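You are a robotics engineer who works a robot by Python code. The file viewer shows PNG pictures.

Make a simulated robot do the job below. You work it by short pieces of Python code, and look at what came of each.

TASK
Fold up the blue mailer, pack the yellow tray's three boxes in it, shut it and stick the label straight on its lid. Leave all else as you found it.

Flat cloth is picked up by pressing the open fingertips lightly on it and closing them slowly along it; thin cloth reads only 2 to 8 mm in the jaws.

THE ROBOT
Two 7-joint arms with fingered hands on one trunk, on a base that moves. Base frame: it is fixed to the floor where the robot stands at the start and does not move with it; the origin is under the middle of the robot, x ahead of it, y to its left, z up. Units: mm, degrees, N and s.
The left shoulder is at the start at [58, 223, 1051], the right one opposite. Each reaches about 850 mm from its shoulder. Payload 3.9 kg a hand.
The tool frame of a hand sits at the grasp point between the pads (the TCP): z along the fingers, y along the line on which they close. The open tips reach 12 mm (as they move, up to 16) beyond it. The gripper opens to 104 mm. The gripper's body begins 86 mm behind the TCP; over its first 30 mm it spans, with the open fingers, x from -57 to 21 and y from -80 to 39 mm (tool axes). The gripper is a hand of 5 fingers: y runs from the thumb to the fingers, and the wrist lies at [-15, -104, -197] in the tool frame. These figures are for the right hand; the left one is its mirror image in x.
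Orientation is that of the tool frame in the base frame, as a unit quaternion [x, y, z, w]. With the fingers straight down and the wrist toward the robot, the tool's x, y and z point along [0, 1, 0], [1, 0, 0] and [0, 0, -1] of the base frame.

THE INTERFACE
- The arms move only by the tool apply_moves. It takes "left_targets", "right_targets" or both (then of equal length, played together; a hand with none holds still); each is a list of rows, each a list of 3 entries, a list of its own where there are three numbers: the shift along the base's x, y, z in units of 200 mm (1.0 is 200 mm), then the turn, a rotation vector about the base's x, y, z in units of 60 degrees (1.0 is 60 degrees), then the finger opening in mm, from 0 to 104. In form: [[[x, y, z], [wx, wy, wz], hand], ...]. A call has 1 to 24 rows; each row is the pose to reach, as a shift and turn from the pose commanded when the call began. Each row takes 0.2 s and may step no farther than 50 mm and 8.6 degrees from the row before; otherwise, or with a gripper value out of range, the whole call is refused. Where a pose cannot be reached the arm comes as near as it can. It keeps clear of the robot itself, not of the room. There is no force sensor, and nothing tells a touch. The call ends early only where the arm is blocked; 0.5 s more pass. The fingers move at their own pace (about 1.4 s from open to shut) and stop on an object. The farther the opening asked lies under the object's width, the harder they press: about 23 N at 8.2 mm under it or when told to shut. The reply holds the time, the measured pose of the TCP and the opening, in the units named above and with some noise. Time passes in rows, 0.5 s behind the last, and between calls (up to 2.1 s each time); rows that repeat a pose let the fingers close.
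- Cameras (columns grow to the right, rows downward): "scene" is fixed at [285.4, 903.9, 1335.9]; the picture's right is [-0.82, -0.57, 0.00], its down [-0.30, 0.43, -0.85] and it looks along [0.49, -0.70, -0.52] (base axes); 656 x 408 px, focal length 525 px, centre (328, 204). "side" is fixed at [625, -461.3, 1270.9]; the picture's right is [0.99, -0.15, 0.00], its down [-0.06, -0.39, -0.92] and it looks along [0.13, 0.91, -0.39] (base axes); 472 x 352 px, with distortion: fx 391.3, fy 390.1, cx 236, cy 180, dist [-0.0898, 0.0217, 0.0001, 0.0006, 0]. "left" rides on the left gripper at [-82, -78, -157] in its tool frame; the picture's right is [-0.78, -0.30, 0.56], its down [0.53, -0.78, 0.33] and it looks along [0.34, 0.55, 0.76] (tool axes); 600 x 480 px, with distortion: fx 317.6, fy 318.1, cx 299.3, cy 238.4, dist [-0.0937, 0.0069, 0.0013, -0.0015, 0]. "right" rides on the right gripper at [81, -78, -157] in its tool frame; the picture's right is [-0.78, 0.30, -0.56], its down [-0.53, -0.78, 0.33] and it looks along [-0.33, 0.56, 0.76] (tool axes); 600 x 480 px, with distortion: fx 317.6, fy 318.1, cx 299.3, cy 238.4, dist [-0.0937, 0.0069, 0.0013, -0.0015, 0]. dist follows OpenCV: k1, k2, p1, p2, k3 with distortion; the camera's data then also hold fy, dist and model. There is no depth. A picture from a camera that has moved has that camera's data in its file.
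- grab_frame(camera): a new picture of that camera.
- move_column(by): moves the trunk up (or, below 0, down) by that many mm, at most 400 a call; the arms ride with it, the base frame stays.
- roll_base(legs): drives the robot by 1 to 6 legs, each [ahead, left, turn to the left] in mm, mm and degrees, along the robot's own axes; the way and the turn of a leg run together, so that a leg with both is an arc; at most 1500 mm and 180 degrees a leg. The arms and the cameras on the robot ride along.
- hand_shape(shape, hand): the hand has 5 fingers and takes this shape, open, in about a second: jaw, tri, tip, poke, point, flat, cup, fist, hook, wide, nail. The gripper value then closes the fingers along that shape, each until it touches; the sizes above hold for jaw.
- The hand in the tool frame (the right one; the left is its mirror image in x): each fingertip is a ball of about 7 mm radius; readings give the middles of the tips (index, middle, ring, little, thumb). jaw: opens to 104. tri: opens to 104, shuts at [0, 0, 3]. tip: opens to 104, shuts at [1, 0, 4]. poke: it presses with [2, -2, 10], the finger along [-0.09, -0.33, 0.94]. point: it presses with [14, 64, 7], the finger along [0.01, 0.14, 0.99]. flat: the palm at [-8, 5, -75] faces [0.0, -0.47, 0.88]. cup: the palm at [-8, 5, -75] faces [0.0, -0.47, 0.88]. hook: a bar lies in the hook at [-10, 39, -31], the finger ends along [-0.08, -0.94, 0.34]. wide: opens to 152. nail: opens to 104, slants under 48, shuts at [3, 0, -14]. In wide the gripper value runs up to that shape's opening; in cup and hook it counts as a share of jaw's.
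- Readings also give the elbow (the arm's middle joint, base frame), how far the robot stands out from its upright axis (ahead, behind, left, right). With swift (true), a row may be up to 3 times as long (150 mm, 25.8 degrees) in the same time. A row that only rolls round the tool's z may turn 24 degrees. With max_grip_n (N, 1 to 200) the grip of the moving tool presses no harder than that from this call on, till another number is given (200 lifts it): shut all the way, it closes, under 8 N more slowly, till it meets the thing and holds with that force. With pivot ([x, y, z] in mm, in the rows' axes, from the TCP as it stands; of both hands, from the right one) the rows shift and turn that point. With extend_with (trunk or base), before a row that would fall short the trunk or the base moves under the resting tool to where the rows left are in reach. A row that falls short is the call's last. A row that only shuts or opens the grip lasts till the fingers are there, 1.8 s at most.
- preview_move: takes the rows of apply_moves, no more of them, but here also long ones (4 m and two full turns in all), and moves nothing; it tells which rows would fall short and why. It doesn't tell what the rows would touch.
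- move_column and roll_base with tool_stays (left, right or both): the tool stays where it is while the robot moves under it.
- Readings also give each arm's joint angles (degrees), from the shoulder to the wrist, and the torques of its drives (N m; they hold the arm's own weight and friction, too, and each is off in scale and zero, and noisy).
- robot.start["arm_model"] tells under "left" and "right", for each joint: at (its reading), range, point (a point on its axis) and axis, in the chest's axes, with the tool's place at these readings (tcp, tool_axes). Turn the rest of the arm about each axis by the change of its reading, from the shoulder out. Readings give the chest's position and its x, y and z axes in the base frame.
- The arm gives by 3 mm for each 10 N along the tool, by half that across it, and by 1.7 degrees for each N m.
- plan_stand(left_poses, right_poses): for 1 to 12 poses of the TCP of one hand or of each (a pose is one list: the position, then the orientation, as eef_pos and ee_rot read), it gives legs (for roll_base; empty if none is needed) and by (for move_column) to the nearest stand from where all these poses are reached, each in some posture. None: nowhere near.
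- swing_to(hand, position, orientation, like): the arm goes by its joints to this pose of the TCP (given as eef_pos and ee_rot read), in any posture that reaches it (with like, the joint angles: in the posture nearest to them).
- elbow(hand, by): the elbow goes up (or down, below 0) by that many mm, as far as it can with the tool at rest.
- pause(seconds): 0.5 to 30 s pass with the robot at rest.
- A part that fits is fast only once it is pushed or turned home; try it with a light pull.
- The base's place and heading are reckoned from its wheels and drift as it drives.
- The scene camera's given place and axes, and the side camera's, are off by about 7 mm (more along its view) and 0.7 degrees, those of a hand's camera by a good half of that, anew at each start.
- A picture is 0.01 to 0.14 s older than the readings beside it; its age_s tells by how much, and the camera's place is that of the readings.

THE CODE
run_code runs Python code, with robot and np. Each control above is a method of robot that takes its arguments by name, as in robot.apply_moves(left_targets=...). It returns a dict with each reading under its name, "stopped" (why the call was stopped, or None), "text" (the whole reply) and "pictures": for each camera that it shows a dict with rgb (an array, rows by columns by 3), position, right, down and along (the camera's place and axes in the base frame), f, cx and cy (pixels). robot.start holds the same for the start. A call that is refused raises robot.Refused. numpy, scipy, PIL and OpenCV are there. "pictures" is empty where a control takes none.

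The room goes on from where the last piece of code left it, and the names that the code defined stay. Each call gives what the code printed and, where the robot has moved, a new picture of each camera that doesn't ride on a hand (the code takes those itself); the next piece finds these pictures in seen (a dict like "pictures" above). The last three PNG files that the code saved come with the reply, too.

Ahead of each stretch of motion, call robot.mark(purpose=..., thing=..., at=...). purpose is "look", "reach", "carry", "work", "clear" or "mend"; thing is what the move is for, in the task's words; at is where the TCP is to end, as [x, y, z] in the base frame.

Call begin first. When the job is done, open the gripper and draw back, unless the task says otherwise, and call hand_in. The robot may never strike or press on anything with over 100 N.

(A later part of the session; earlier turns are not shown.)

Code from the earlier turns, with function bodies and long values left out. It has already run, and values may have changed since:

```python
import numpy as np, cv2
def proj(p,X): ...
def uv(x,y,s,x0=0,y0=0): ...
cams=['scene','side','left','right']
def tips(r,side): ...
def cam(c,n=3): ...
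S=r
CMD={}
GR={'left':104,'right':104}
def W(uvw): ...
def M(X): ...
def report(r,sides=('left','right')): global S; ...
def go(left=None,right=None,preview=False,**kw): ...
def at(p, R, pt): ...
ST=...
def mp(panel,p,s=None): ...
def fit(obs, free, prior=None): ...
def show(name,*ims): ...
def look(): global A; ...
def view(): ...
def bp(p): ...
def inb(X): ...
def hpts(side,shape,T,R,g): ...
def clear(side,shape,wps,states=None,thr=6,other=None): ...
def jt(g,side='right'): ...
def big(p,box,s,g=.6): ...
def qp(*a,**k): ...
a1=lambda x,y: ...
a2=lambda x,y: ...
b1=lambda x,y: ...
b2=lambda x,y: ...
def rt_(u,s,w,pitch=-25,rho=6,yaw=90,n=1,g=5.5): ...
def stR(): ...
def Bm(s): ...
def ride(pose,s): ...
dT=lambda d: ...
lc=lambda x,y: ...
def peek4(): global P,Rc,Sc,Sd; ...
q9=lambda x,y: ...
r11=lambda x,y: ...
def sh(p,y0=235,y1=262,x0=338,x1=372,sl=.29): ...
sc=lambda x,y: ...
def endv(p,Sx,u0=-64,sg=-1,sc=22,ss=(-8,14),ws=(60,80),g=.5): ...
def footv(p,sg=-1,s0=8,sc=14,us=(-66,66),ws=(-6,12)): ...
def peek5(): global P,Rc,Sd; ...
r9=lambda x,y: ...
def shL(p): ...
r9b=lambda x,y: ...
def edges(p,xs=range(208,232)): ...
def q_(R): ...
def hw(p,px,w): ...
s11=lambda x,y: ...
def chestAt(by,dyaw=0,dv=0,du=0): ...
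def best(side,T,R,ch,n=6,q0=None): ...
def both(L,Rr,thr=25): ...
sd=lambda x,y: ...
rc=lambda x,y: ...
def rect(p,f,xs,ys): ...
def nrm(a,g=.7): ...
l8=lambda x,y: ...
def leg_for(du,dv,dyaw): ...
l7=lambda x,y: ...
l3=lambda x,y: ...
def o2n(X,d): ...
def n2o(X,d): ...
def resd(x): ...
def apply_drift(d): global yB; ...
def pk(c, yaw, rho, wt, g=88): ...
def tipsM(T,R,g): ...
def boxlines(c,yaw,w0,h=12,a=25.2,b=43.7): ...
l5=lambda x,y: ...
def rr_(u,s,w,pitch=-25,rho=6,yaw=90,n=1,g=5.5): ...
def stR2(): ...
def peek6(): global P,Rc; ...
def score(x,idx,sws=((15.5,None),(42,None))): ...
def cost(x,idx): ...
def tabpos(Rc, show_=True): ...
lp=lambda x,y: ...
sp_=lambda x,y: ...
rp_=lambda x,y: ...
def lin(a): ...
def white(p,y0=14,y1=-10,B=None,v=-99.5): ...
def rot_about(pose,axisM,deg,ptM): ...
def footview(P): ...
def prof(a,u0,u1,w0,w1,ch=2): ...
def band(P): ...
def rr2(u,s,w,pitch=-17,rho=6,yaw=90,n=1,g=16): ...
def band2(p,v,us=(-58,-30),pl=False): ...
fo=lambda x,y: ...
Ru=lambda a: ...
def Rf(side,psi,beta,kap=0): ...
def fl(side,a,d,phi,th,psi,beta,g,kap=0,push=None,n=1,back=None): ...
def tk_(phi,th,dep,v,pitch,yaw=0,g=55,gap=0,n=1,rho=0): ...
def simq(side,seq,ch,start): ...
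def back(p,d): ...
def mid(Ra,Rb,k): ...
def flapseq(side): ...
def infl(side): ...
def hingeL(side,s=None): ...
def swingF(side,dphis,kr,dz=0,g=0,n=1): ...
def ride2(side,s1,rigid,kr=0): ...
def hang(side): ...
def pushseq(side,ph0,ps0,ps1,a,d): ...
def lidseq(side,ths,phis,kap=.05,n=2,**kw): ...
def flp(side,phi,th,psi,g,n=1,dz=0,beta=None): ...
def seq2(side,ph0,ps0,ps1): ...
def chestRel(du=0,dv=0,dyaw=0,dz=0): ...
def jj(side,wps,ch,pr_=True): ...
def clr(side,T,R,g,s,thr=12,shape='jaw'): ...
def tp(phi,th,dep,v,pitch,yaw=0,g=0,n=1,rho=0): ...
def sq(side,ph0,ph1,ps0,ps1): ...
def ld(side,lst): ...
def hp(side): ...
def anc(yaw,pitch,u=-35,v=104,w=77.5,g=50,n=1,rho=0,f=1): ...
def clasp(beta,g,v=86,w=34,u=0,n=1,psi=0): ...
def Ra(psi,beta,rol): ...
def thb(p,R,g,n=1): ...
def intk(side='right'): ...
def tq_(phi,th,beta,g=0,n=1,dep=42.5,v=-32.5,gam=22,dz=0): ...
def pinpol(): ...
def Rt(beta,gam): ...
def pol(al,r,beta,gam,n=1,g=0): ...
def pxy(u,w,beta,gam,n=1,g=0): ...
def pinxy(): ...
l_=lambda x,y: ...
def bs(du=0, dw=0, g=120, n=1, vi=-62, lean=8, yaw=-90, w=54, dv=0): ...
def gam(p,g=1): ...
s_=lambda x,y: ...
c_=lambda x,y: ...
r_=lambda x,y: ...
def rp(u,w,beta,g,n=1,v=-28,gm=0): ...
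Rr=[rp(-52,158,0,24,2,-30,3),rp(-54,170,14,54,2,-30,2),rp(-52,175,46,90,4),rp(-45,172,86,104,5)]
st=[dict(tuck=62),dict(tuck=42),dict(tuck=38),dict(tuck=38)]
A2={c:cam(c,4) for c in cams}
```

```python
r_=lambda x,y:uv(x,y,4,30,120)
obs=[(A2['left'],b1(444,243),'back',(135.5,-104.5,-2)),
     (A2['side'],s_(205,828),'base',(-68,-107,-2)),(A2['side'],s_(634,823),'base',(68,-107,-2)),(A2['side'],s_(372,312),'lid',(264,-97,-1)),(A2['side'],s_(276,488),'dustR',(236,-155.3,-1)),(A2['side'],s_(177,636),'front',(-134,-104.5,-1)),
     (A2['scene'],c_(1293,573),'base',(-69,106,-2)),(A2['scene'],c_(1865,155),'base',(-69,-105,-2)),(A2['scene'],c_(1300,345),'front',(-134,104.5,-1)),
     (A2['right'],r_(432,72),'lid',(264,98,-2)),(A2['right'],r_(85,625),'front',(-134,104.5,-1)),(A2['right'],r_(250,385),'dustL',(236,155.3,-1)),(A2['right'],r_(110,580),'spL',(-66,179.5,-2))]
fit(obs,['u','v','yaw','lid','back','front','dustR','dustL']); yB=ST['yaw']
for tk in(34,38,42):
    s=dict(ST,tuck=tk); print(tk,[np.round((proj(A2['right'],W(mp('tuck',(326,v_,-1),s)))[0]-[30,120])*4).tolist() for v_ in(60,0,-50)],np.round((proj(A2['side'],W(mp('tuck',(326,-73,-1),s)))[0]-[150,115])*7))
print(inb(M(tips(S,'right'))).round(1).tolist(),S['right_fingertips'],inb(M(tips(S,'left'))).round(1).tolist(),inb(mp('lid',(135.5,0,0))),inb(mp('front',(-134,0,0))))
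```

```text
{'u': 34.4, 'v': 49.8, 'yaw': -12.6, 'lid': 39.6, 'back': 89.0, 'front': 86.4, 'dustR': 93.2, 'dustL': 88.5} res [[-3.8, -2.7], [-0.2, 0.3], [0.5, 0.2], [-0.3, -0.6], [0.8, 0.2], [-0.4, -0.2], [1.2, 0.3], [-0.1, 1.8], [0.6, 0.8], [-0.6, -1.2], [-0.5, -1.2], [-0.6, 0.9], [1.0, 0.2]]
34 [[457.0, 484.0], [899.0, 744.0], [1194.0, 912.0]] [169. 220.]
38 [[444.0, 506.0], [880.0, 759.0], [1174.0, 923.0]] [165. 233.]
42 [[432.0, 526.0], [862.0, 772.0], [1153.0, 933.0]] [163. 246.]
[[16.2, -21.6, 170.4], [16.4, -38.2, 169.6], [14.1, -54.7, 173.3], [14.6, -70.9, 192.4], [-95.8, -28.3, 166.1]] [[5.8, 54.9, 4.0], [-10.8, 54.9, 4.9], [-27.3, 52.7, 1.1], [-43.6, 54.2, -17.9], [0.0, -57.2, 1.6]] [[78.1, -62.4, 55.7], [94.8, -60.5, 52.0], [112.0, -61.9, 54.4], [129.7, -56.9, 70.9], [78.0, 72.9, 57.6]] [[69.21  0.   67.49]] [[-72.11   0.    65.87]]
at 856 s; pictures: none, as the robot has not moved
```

```python
ST.update(tuck=34,dustR=89)
def two(Pt,Pf,n=1,v=-28):
    Pt=np.array(Pt,float); Pf=np.array(Pf,float); d=Pf-Pt; D=np.hypot(*d); g=min(104,D-15); beta=90-np.degrees(np.arctan2(d[1],d[0]))+np.degrees(1/D)
    R=Rt(beta,0); t=jt(g)
    return at(bp([Pf[0],v,Pf[1]]),R,[0,(t[0,1]+t[1,1])/2,4]),R,g,n
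def cl(th,phi,dep,a=103,gt=0,gf=0,n=1,hu=69):
    t,d=np.radians([th,th+phi]); h=np.array([hu,67.5]); e=np.array([-np.sin(t),np.cos(t)]); nl=np.array([np.cos(t),np.sin(t)])
    e2=np.array([-np.sin(d),np.cos(d)]); n2=np.array([np.cos(d),np.sin(d)])
    Pf=h+a*e+(9+gf)*nl; Pt=h+128.5*e+dep*e2+(9.5+gt)*n2
    w=two(Pt,Pf,n); print((th,phi),'Pf',Pf.round(),'Pt',Pt.round(),'g',round(w[2]),'tip',(h+128.5*e+62*e2+2*n2).round()); return w
Rr=[two([-108,166],[6,152],2),two([-112,154],[-6,138],1),cl(57,35,56,gt=6,n=2),cl(57,56,49,n=2),cl(57,80,42,n=2),cl(57,103,36,n=2),cl(66,100,34,n=2),cl(73,94,29,n=1)]
st=[dict(lid=44,tuck=34),dict(lid=52,tuck=34),dict(lid=58,tuck=35),dict(lid=58,tuck=56),dict(lid=58,tuck=80),dict(lid=58,tuck=103),dict(lid=67,tuck=100),dict(lid=74,tuck=94)]
for w,s in zip(Rr,st):
    X,r_,n_=hpts('right','jaw',w[0],w[1],w[2]); Y,r2=hp('left'); D=np.linalg.norm(X[:,None]-Y,axis=2)-r_[:,None]-r2
    print(round(90-np.degrees(np.arcsin(w[1][2,1]))),clr('right',w[0],w[1],w[2],dict(ST,**s),10),D.min().round(),n_[D.min(1).argmin()])
go(right=Rr,preview=True)
```

```text
(57, 35) Pf [-12. 131.] Pt [-95. 151.] g 70 tip [-101.  137.]
(57, 56) Pf [-12. 131.] Pt [-88. 127.] g 60 tip [-97. 115.]
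(57, 80) Pf [-12. 131.] Pt [-74. 113.] g 49 tip [-83.  94.]
(57, 103) Pf [-12. 131.] Pt [-60. 107.] g 38 tip [-62.  80.]
(66, 100) Pf [-21. 118.] Pt [-66.  89.] g 38 tip [-65.  60.]
(73, 94) Pf [-27. 106.] Pt [-70.  79.] g 36 tip [-70.  45.]
98 {'lid': (2.4, 'm2')} 60.0 i2
99 {'lid': (-1.6, 'm2')} 66.0 m2
104 {'lid': (-0.1, 'm2'), 'tuck': (8.5, 't2')} 56.0 m1
88 {'lid': (-0.1, 'm2'), 'tuck': (2.5, 't2')} 65.0 m1
75 {'lid': (-0.1, 'm2'), 'tuck': (2.2, 't2')} 72.0 m2
64 {'lid': (-0.1, 'm2'), 'tuck': (1.9, 't2')} 76.0 m2
58 {'lid': (-0.1, 'm2'), 'tuck': (1.9, 't2')} 84.0 m2
59 {'front': (6.8, 't2'), 'lid': (-0.1, 'm2'), 'tuck': (1.8, 't2')} 87.0 m1
14 rows: every row is in reach
right fingertips at the last pose, as now bent (base frame): [[693.0, 354.0, 946.0], [693.0, 337.0, 947.0], [690.0, 322.0, 949.0], [675.0, 308.0, 965.0], [594.0, 362.0, 887.0]]
at 859 s; pictures: scene, side
```

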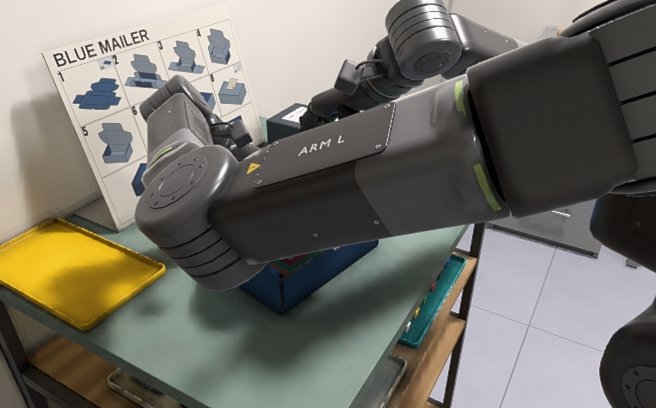

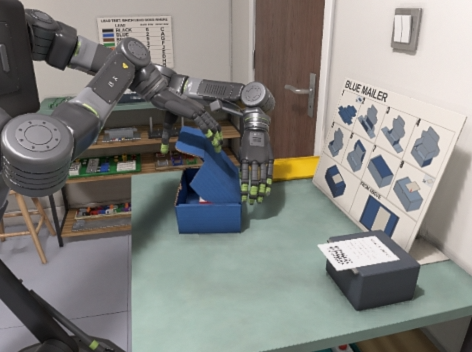

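```python
Rr[1]=two([-110,163],[-6,138],1)
robot.mark(purpose='work',thing='blue mailer (shut the lid, tuck flap in)',at=[float(x) for x in W(Rr[-1][0])])
r=go(right=Rr[:4],max_grip_n=40); ST.update(lid=58,tuck=56); look(); print(inb(M(tips(S,'right'))).round(1).tolist(),inb(M(tips(S,'left')))[[0,4]].round(1).tolist())
```

```text
left tcp [113.84  37.42  53.81] err [-0.05  0.5   0.9 ] 0.4deg g 120.1 q [ 56.  36. -53.  62.  94. -76. -59.] tq [17.96, 3.09, 5.8, 3.01, 0.89, 0.19, -0.2]
   tips [[97.0, -26.6, 55.7], [113.8, -29.7, 52.2], [130.3, -34.8, 54.5], [148.6, -33.7, 71.1], [126.1, 104.2, 57.9]]
right tcp [-20.68  32.26 133.91] err [-0.43 -1.02  0.28] 0.4deg g 75.9 q [ 74.  -4. -89.  94.  35. -88.  82.] tq [13.5, -1.29, 5.56, 1.72, -0.74, 0.22, 0.2]
   tips [[20.8, 28.9, 129.8], [22.9, 11.1, 131.8], [14.9, -2.5, 135.2], [13.1, -18.8, 148.3], [-59.9, 41.0, 129.0]]
  >> right joints allow a turn about the tool's z of: [60.0, -150.0]
[[-8.7, -23.3, 129.8], [-2.8, -40.3, 131.8], [-7.6, -55.3, 135.2], [-5.9, -71.5, 148.3], [-90.1, -29.1, 129.0]] [[77.8, -60.9, 55.7], [77.8, 73.0, 57.9]]
at 861 s; pictures: scene, side, a.png, b.png
```

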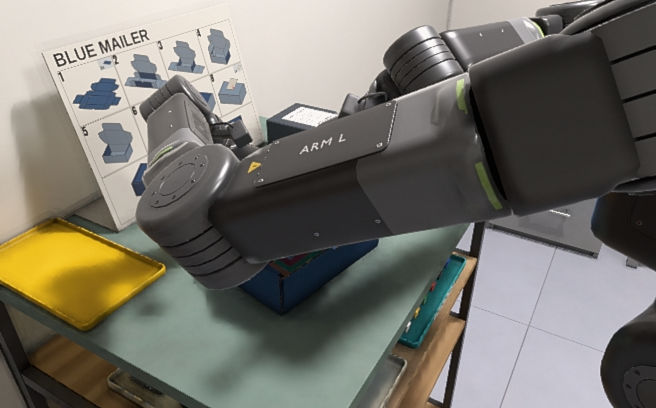

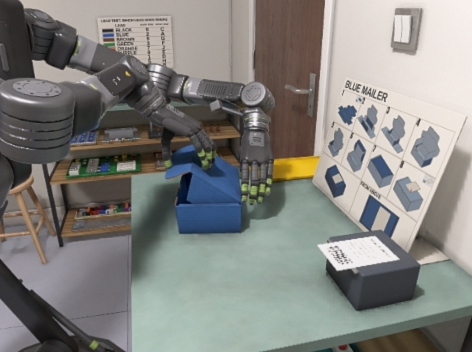

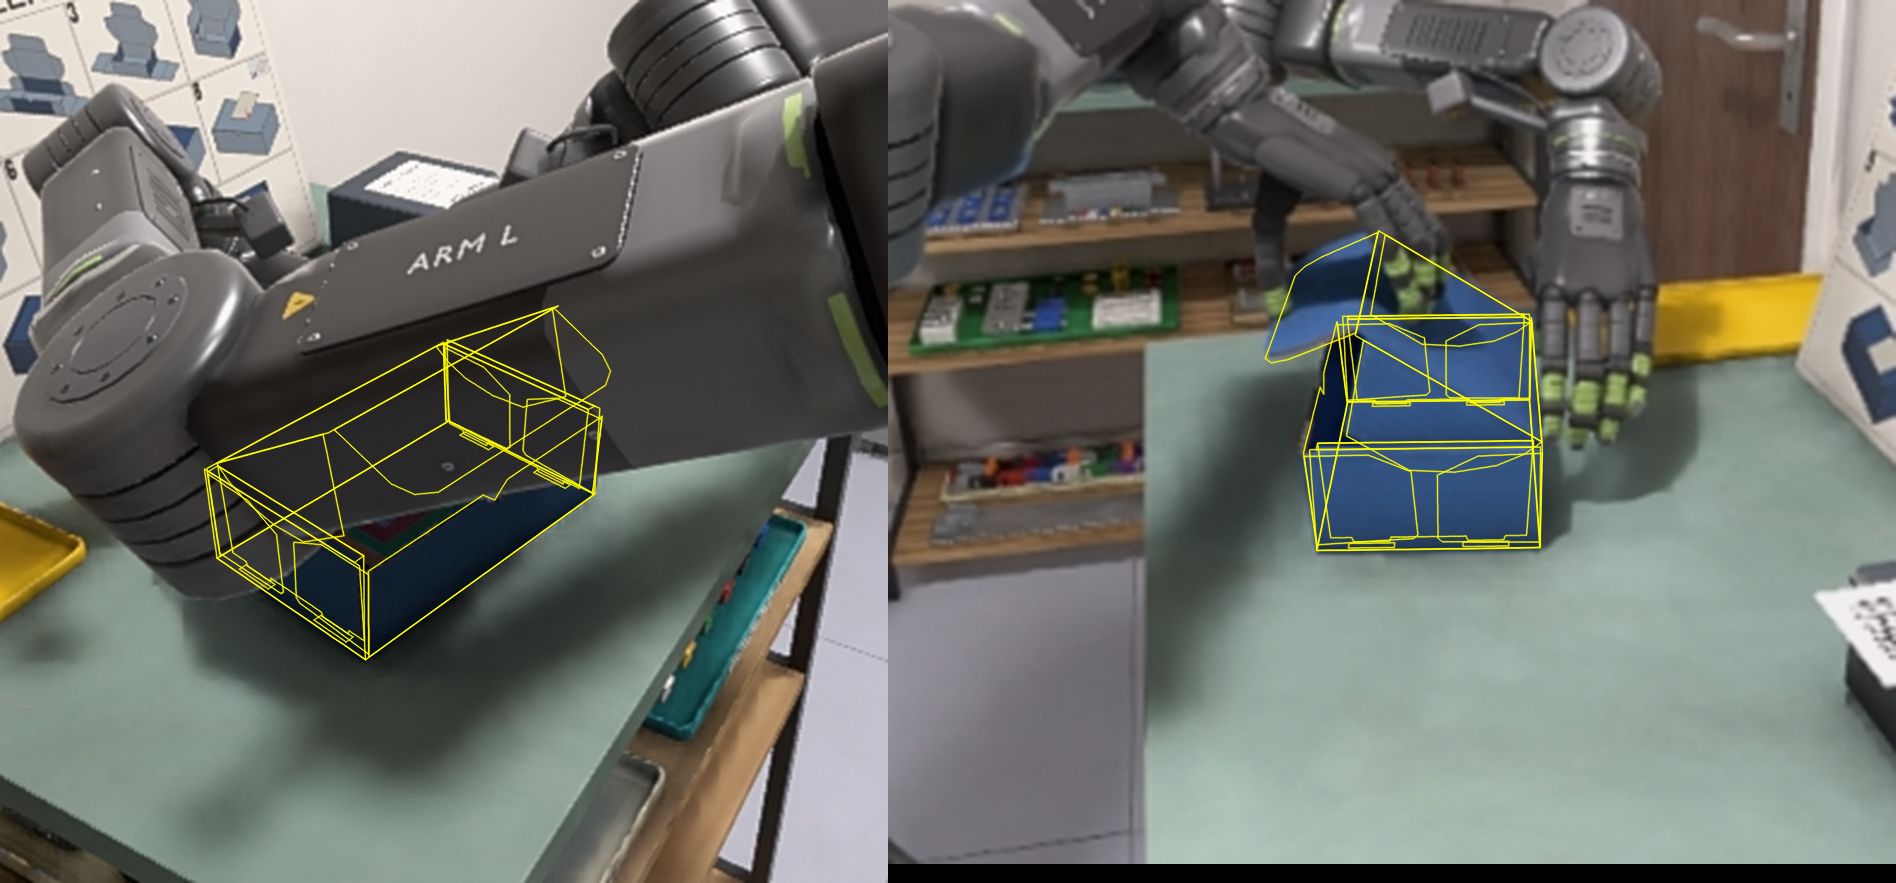

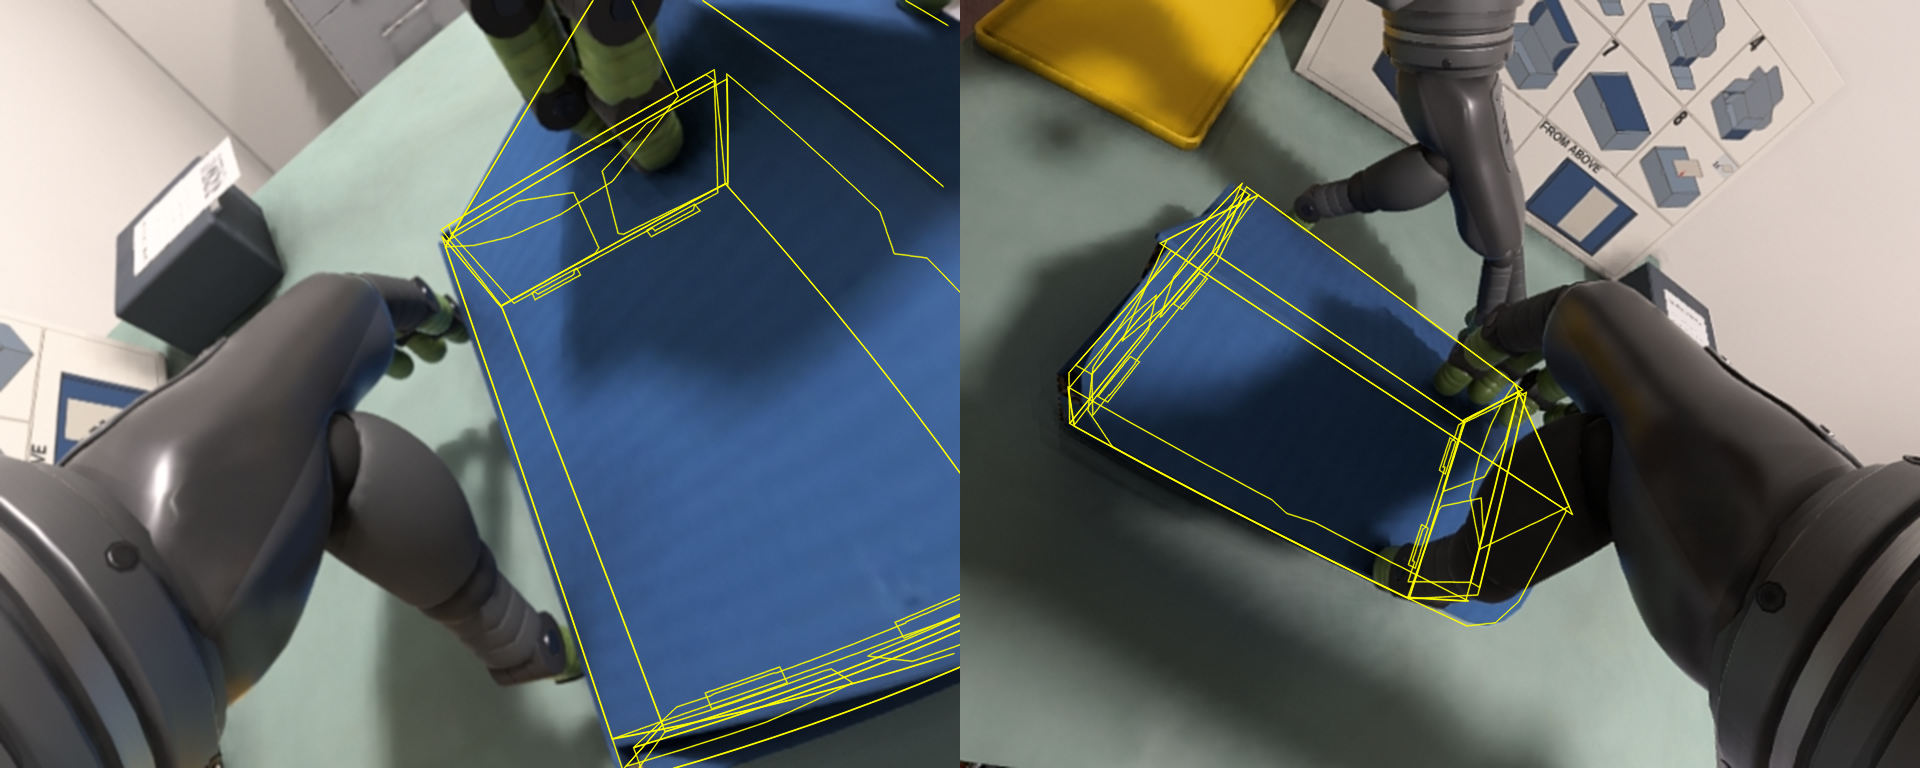

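```python
r=go(right=Rr[4:6]); ST.update(lid=58,tuck=100); look(); print(inb(M(tips(S,'right'))).round(1).tolist(),inb(M(tips(S,'left')))[[0,4]].round(1).tolist())
```

```text
left tcp [113.98  36.61  53.41] err [ 0.08 -0.31  0.5 ] 0.4deg g 120.7 q [ 56.  37. -53.  62.  94. -76. -58.] tq [17.42, 2.05, 5.41, 3.93, 1.19, -0.2, -0.14]
   tips [[98.0, -27.7, 55.6], [113.8, -30.5, 51.7], [130.3, -35.6, 54.1], [148.5, -34.6, 70.7], [126.3, 103.5, 57.2]]
right tcp [ -8.58  31.73 123.91] err [0.01 1.05 0.62] 0.4deg g 53.2 q [ 63.  -2. -94. 101.  -0. -90.  88.] tq [13.72, -0.47, 5.73, 3.62, -1.3, 0.2, 0.22]
   tips [[21.9, 30.8, 134.2], [21.8, 13.8, 136.0], [14.0, -1.2, 137.9], [5.9, -14.3, 148.9], [-37.7, 37.9, 107.2]]
  >> right joints allow a turn about the tool's z of: [50.0, -100.0]
[[-8.0, -21.2, 134.2], [-4.5, -37.8, 136.0], [-8.8, -54.2, 137.9], [-13.9, -68.8, 148.9], [-67.8, -27.2, 107.2]] [[78.9, -61.8, 55.6], [78.0, 72.5, 57.2]]
at 862 s; pictures: scene, side, a.png, b.png
```

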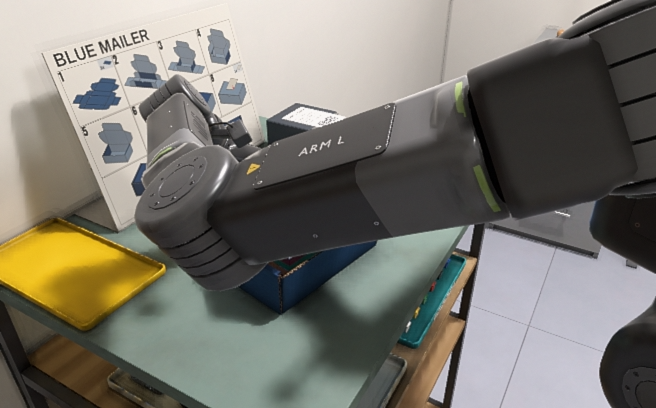

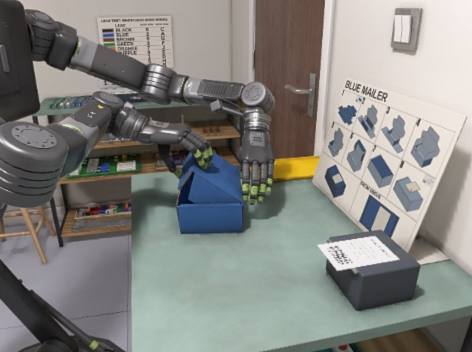

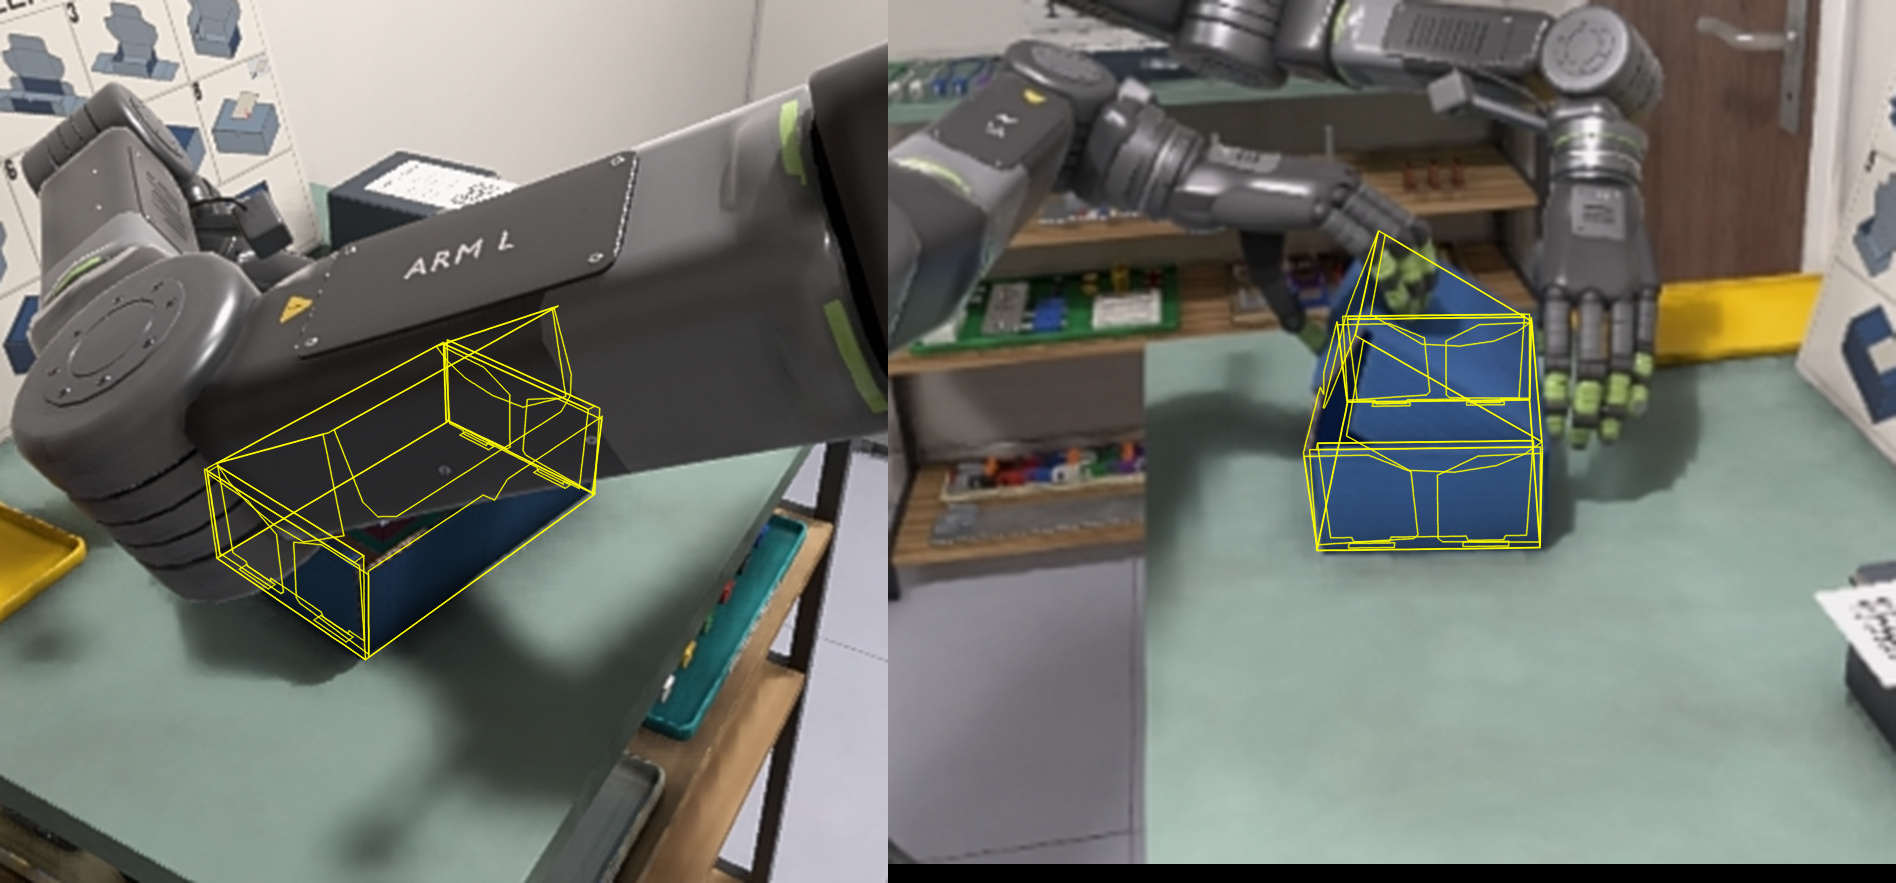

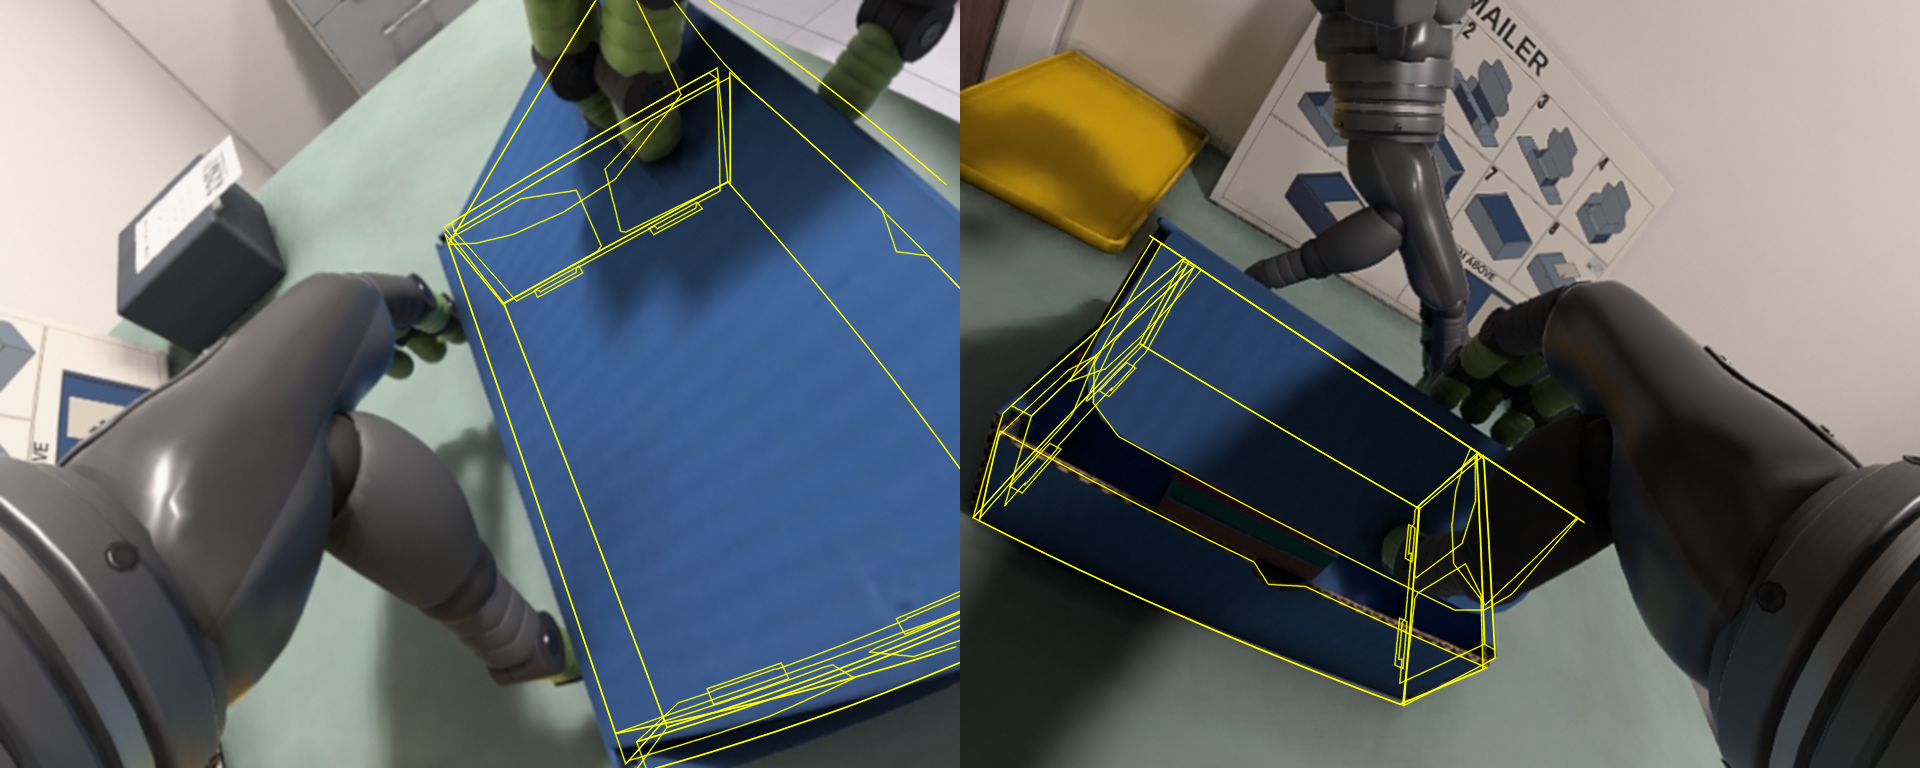

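```python
r=robot.pause(seconds=0.5); report(r); print(S['right_fingertips'],GR)
A2={c:cam(c,4) for c in cams}
show('a.png',big(A2['side'],(150,125,290,245),7,0.6),big(A2['scene'],(230,220,400,330),6,0.6))
show('b.png',big(A2['right'],(0,120,400,460),4,0.45))
```

```text
left tcp [113.96  36.41  53.41] err [ 0.06 -0.51  0.5 ] 0.6deg g 120.9 q [ 56.  37. -53.  62.  94. -76. -58.] tq [17.48, 2.6, 5.68, 3.88, 1.36, -0.32, -0.17]
   tips [[97.2, -28.8, 54.5], [114.2, -30.7, 51.7], [130.7, -35.7, 54.0], [149.0, -34.6, 70.7], [125.6, 102.9, 57.2]]
right tcp [ -8.5   31.52 124.31] err [0.09 0.84 1.02] 0.3deg g 49.0 q [ 63.  -2. -95. 101.  -0. -90.  88.] tq [13.08, -0.93, 5.12, 3.83, -1.15, 0.05, 0.16]
   tips [[20.9, 31.6, 133.4], [20.4, 13.4, 135.7], [12.4, -0.5, 136.2], [2.8, -13.7, 148.1], [-35.6, 37.4, 107.7]]
[[6.4, 29.8, 4.2], [-11.4, 33.9, 3.7], [-26.7, 29.8, 1.3], [-41.8, 29.1, -12.2], [-0.1, -32.2, 2.9]] {'left': 120.0, 'right': np.float64(38.351950225711015)}
at 863 s; pictures: scene, side, a.png, b.png
```

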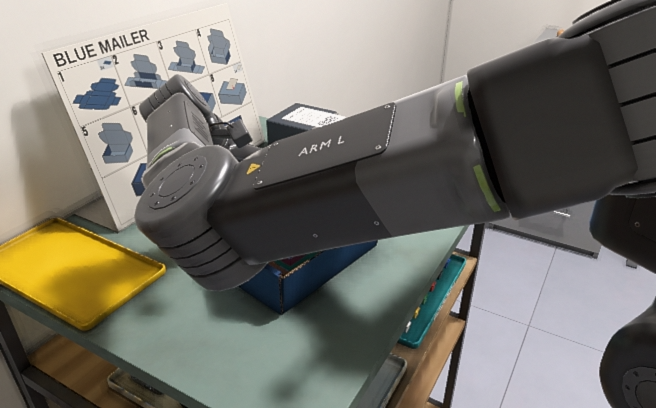

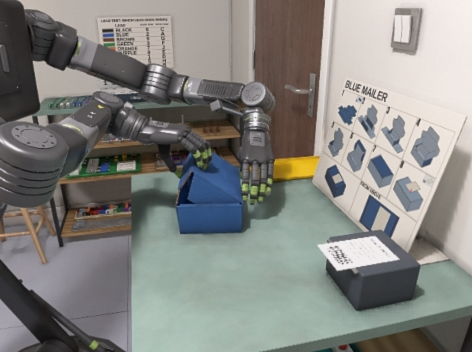

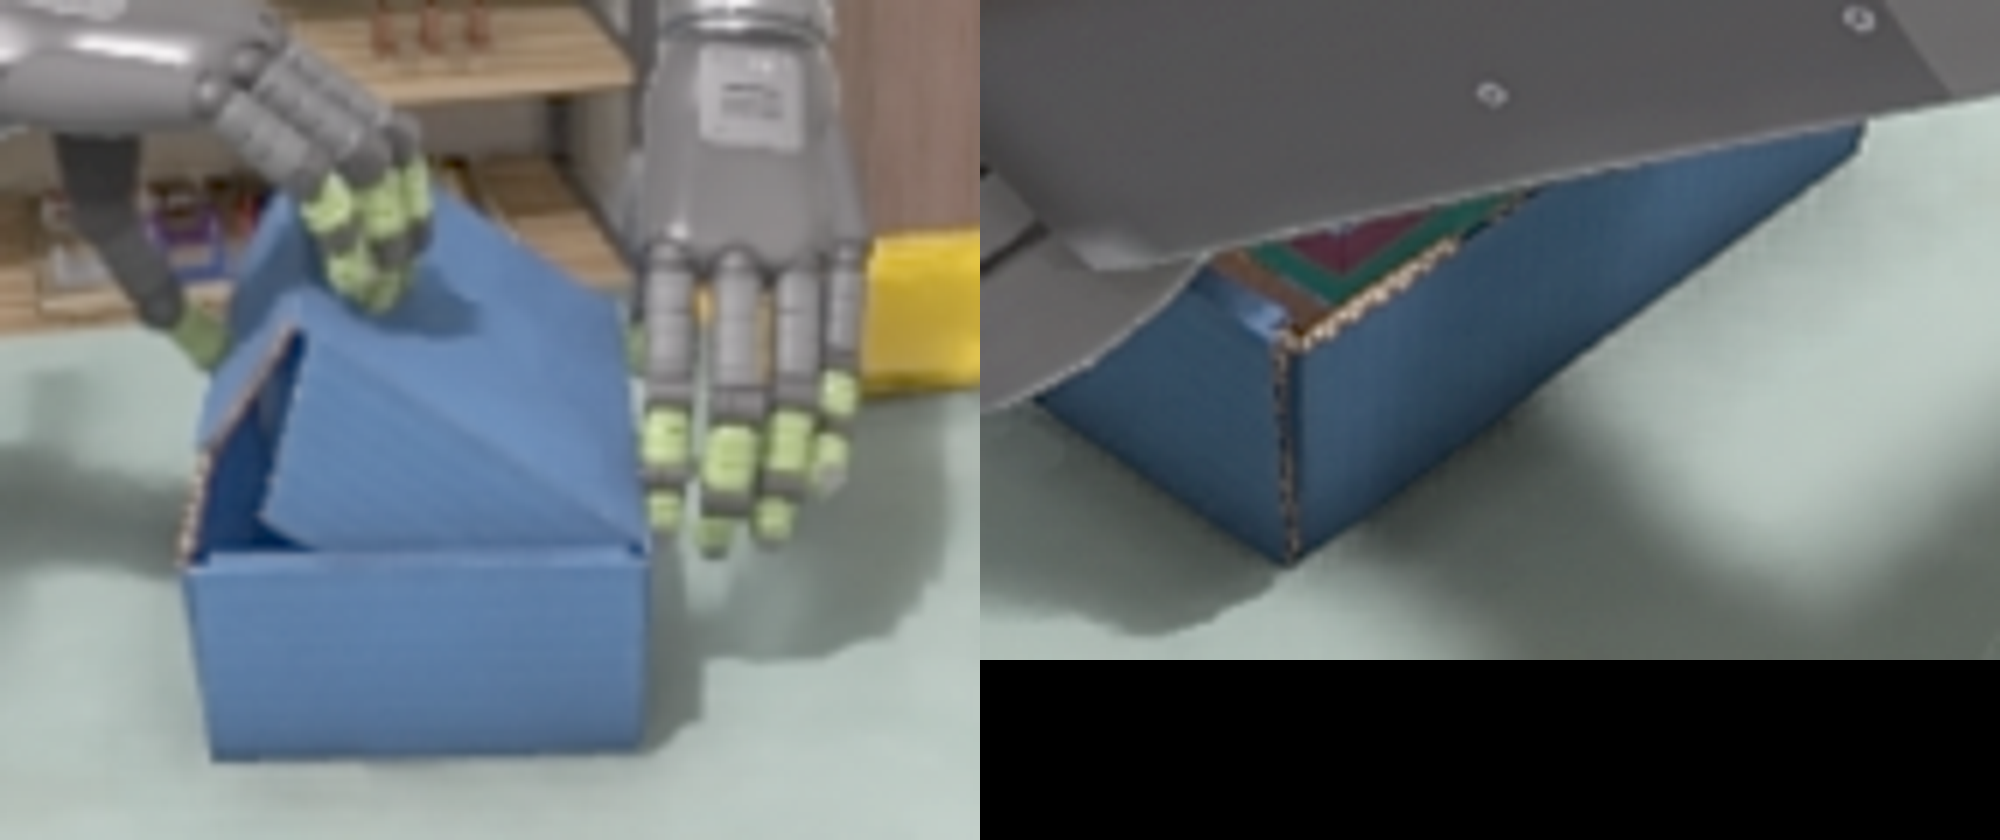

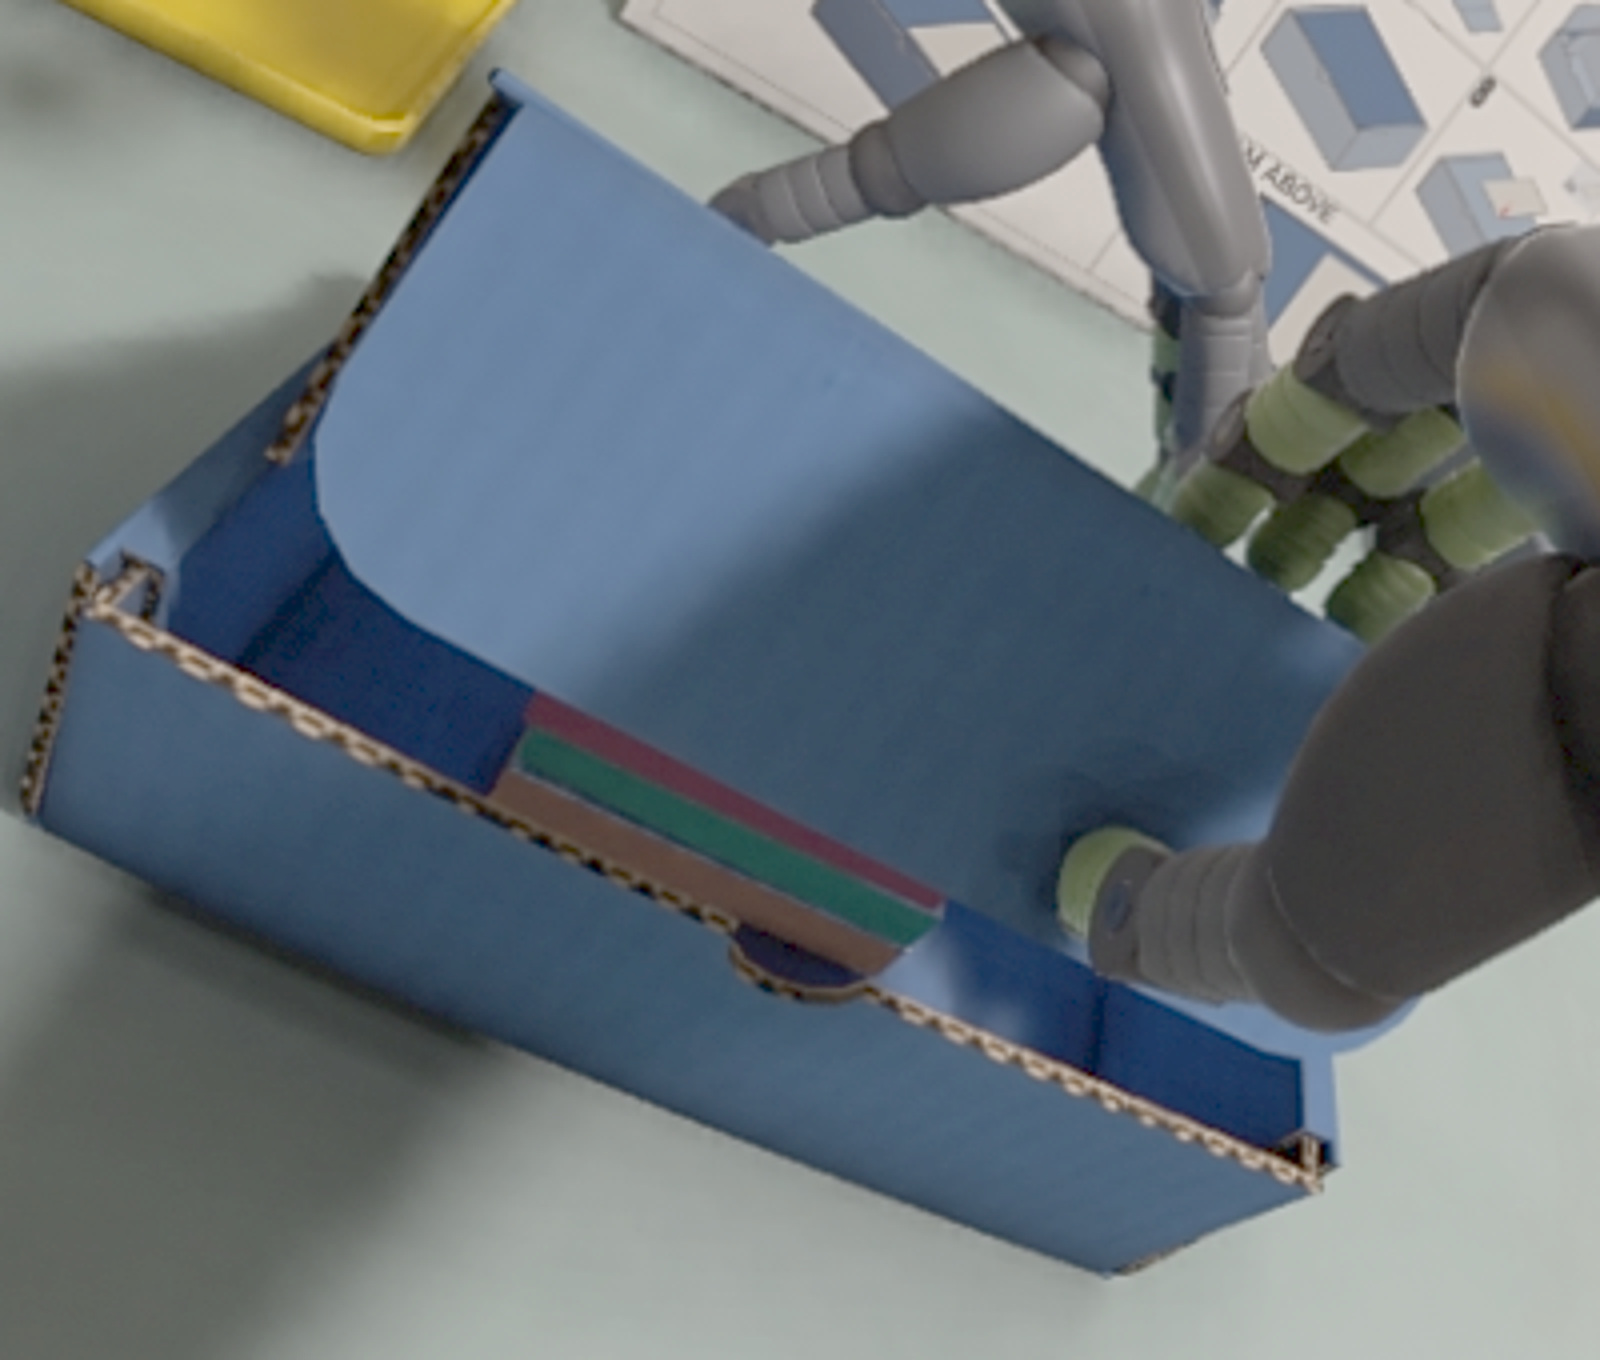

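```python
s_=lambda x,y:uv(x,y,7,150,125); r_=lambda x,y:uv(x,y,4,0,120)
ST.update(lid=55,tuck=96)
obs=[(A2['side'],s_(212,758),'base',(-68,-107,-2)),(A2['side'],s_(641,748),'base',(68,-107,-2)),(A2['side'],s_(297,325),'lid',(264,-97,-1)),(A2['side'],s_(260,517),'dustR',(236,-155.3,-1)),(A2['side'],s_(184,564),'front',(-134,-104.5,-1)),
     (A2['scene'],c_(1290,568),'base',(-69,106,-2)),(A2['scene'],c_(1858,150),'base',(-69,-105,-2)),(A2['scene'],c_(1297,343),'front',(-134,104.5,-1)),
     (A2['right'],r_(493,78),'lid',(264,98,-1)),(A2['right'],r_(95,610),'front',(-134,104.5,-1)),(A2['right'],r_(1318,1185),'front',(-134,-104.5,-1)),(A2['right'],r_(275,455),'dustL',(236,155.3,-1)),(A2['right'],r_(135,555),'spL',(-66,179.5,-2)),(A2['right'],r_(405,617),'tuck',(326,73,-1))]
fit(obs,['u','v','yaw','lid','back','front','dustR','dustL','tuck']); yB=ST['yaw']
print(inb(M(tips(S,'right'))).round(1).tolist(),'hinge',inb(mp('lid',(135.5,0,0))),'crease',inb(mp('lid',(264,0,0))),'tip',inb(mp('tuck',(326,0,-2))),'wall',inb(mp('front',(-134,0,0))),intk()[4])
A=A2; view()
```

```text
{'u': 34.7, 'v': 49.6, 'yaw': -11.8, 'lid': 57.3, 'back': 88.1, 'front': 86.9, 'dustR': 93.4, 'dustL': 88.2, 'tuck': 95.4} res [[-0.4, 0.6], [0.3, 0.8], [-0.3, 0.1], [1.5, 0.2], [-0.4, 0.3], [2.7, 1.1], [0.6, 1.9], [1.9, 0.9], [-0.6, -0.2], [0.6, -0.1], [0.1, -0.2], [-0.2, 0.3], [2.5, 0.1], [-1.8, -1.9]]
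[[-9.8, -20.5, 133.4], [-6.6, -38.3, 135.7], [-11.5, -53.6, 136.2], [-18.2, -68.5, 148.1], [-66.3, -26.4, 107.7]] hinge [[70.19  0.   67.46]] crease [[-35.58   0.   140.44]] tip [[-67.55   0.    87.28]] wall [[-71.6   0.   65.9]] [43.6, -26.4, -9.9]
at 863 s; pictures: a.png, b.png
```

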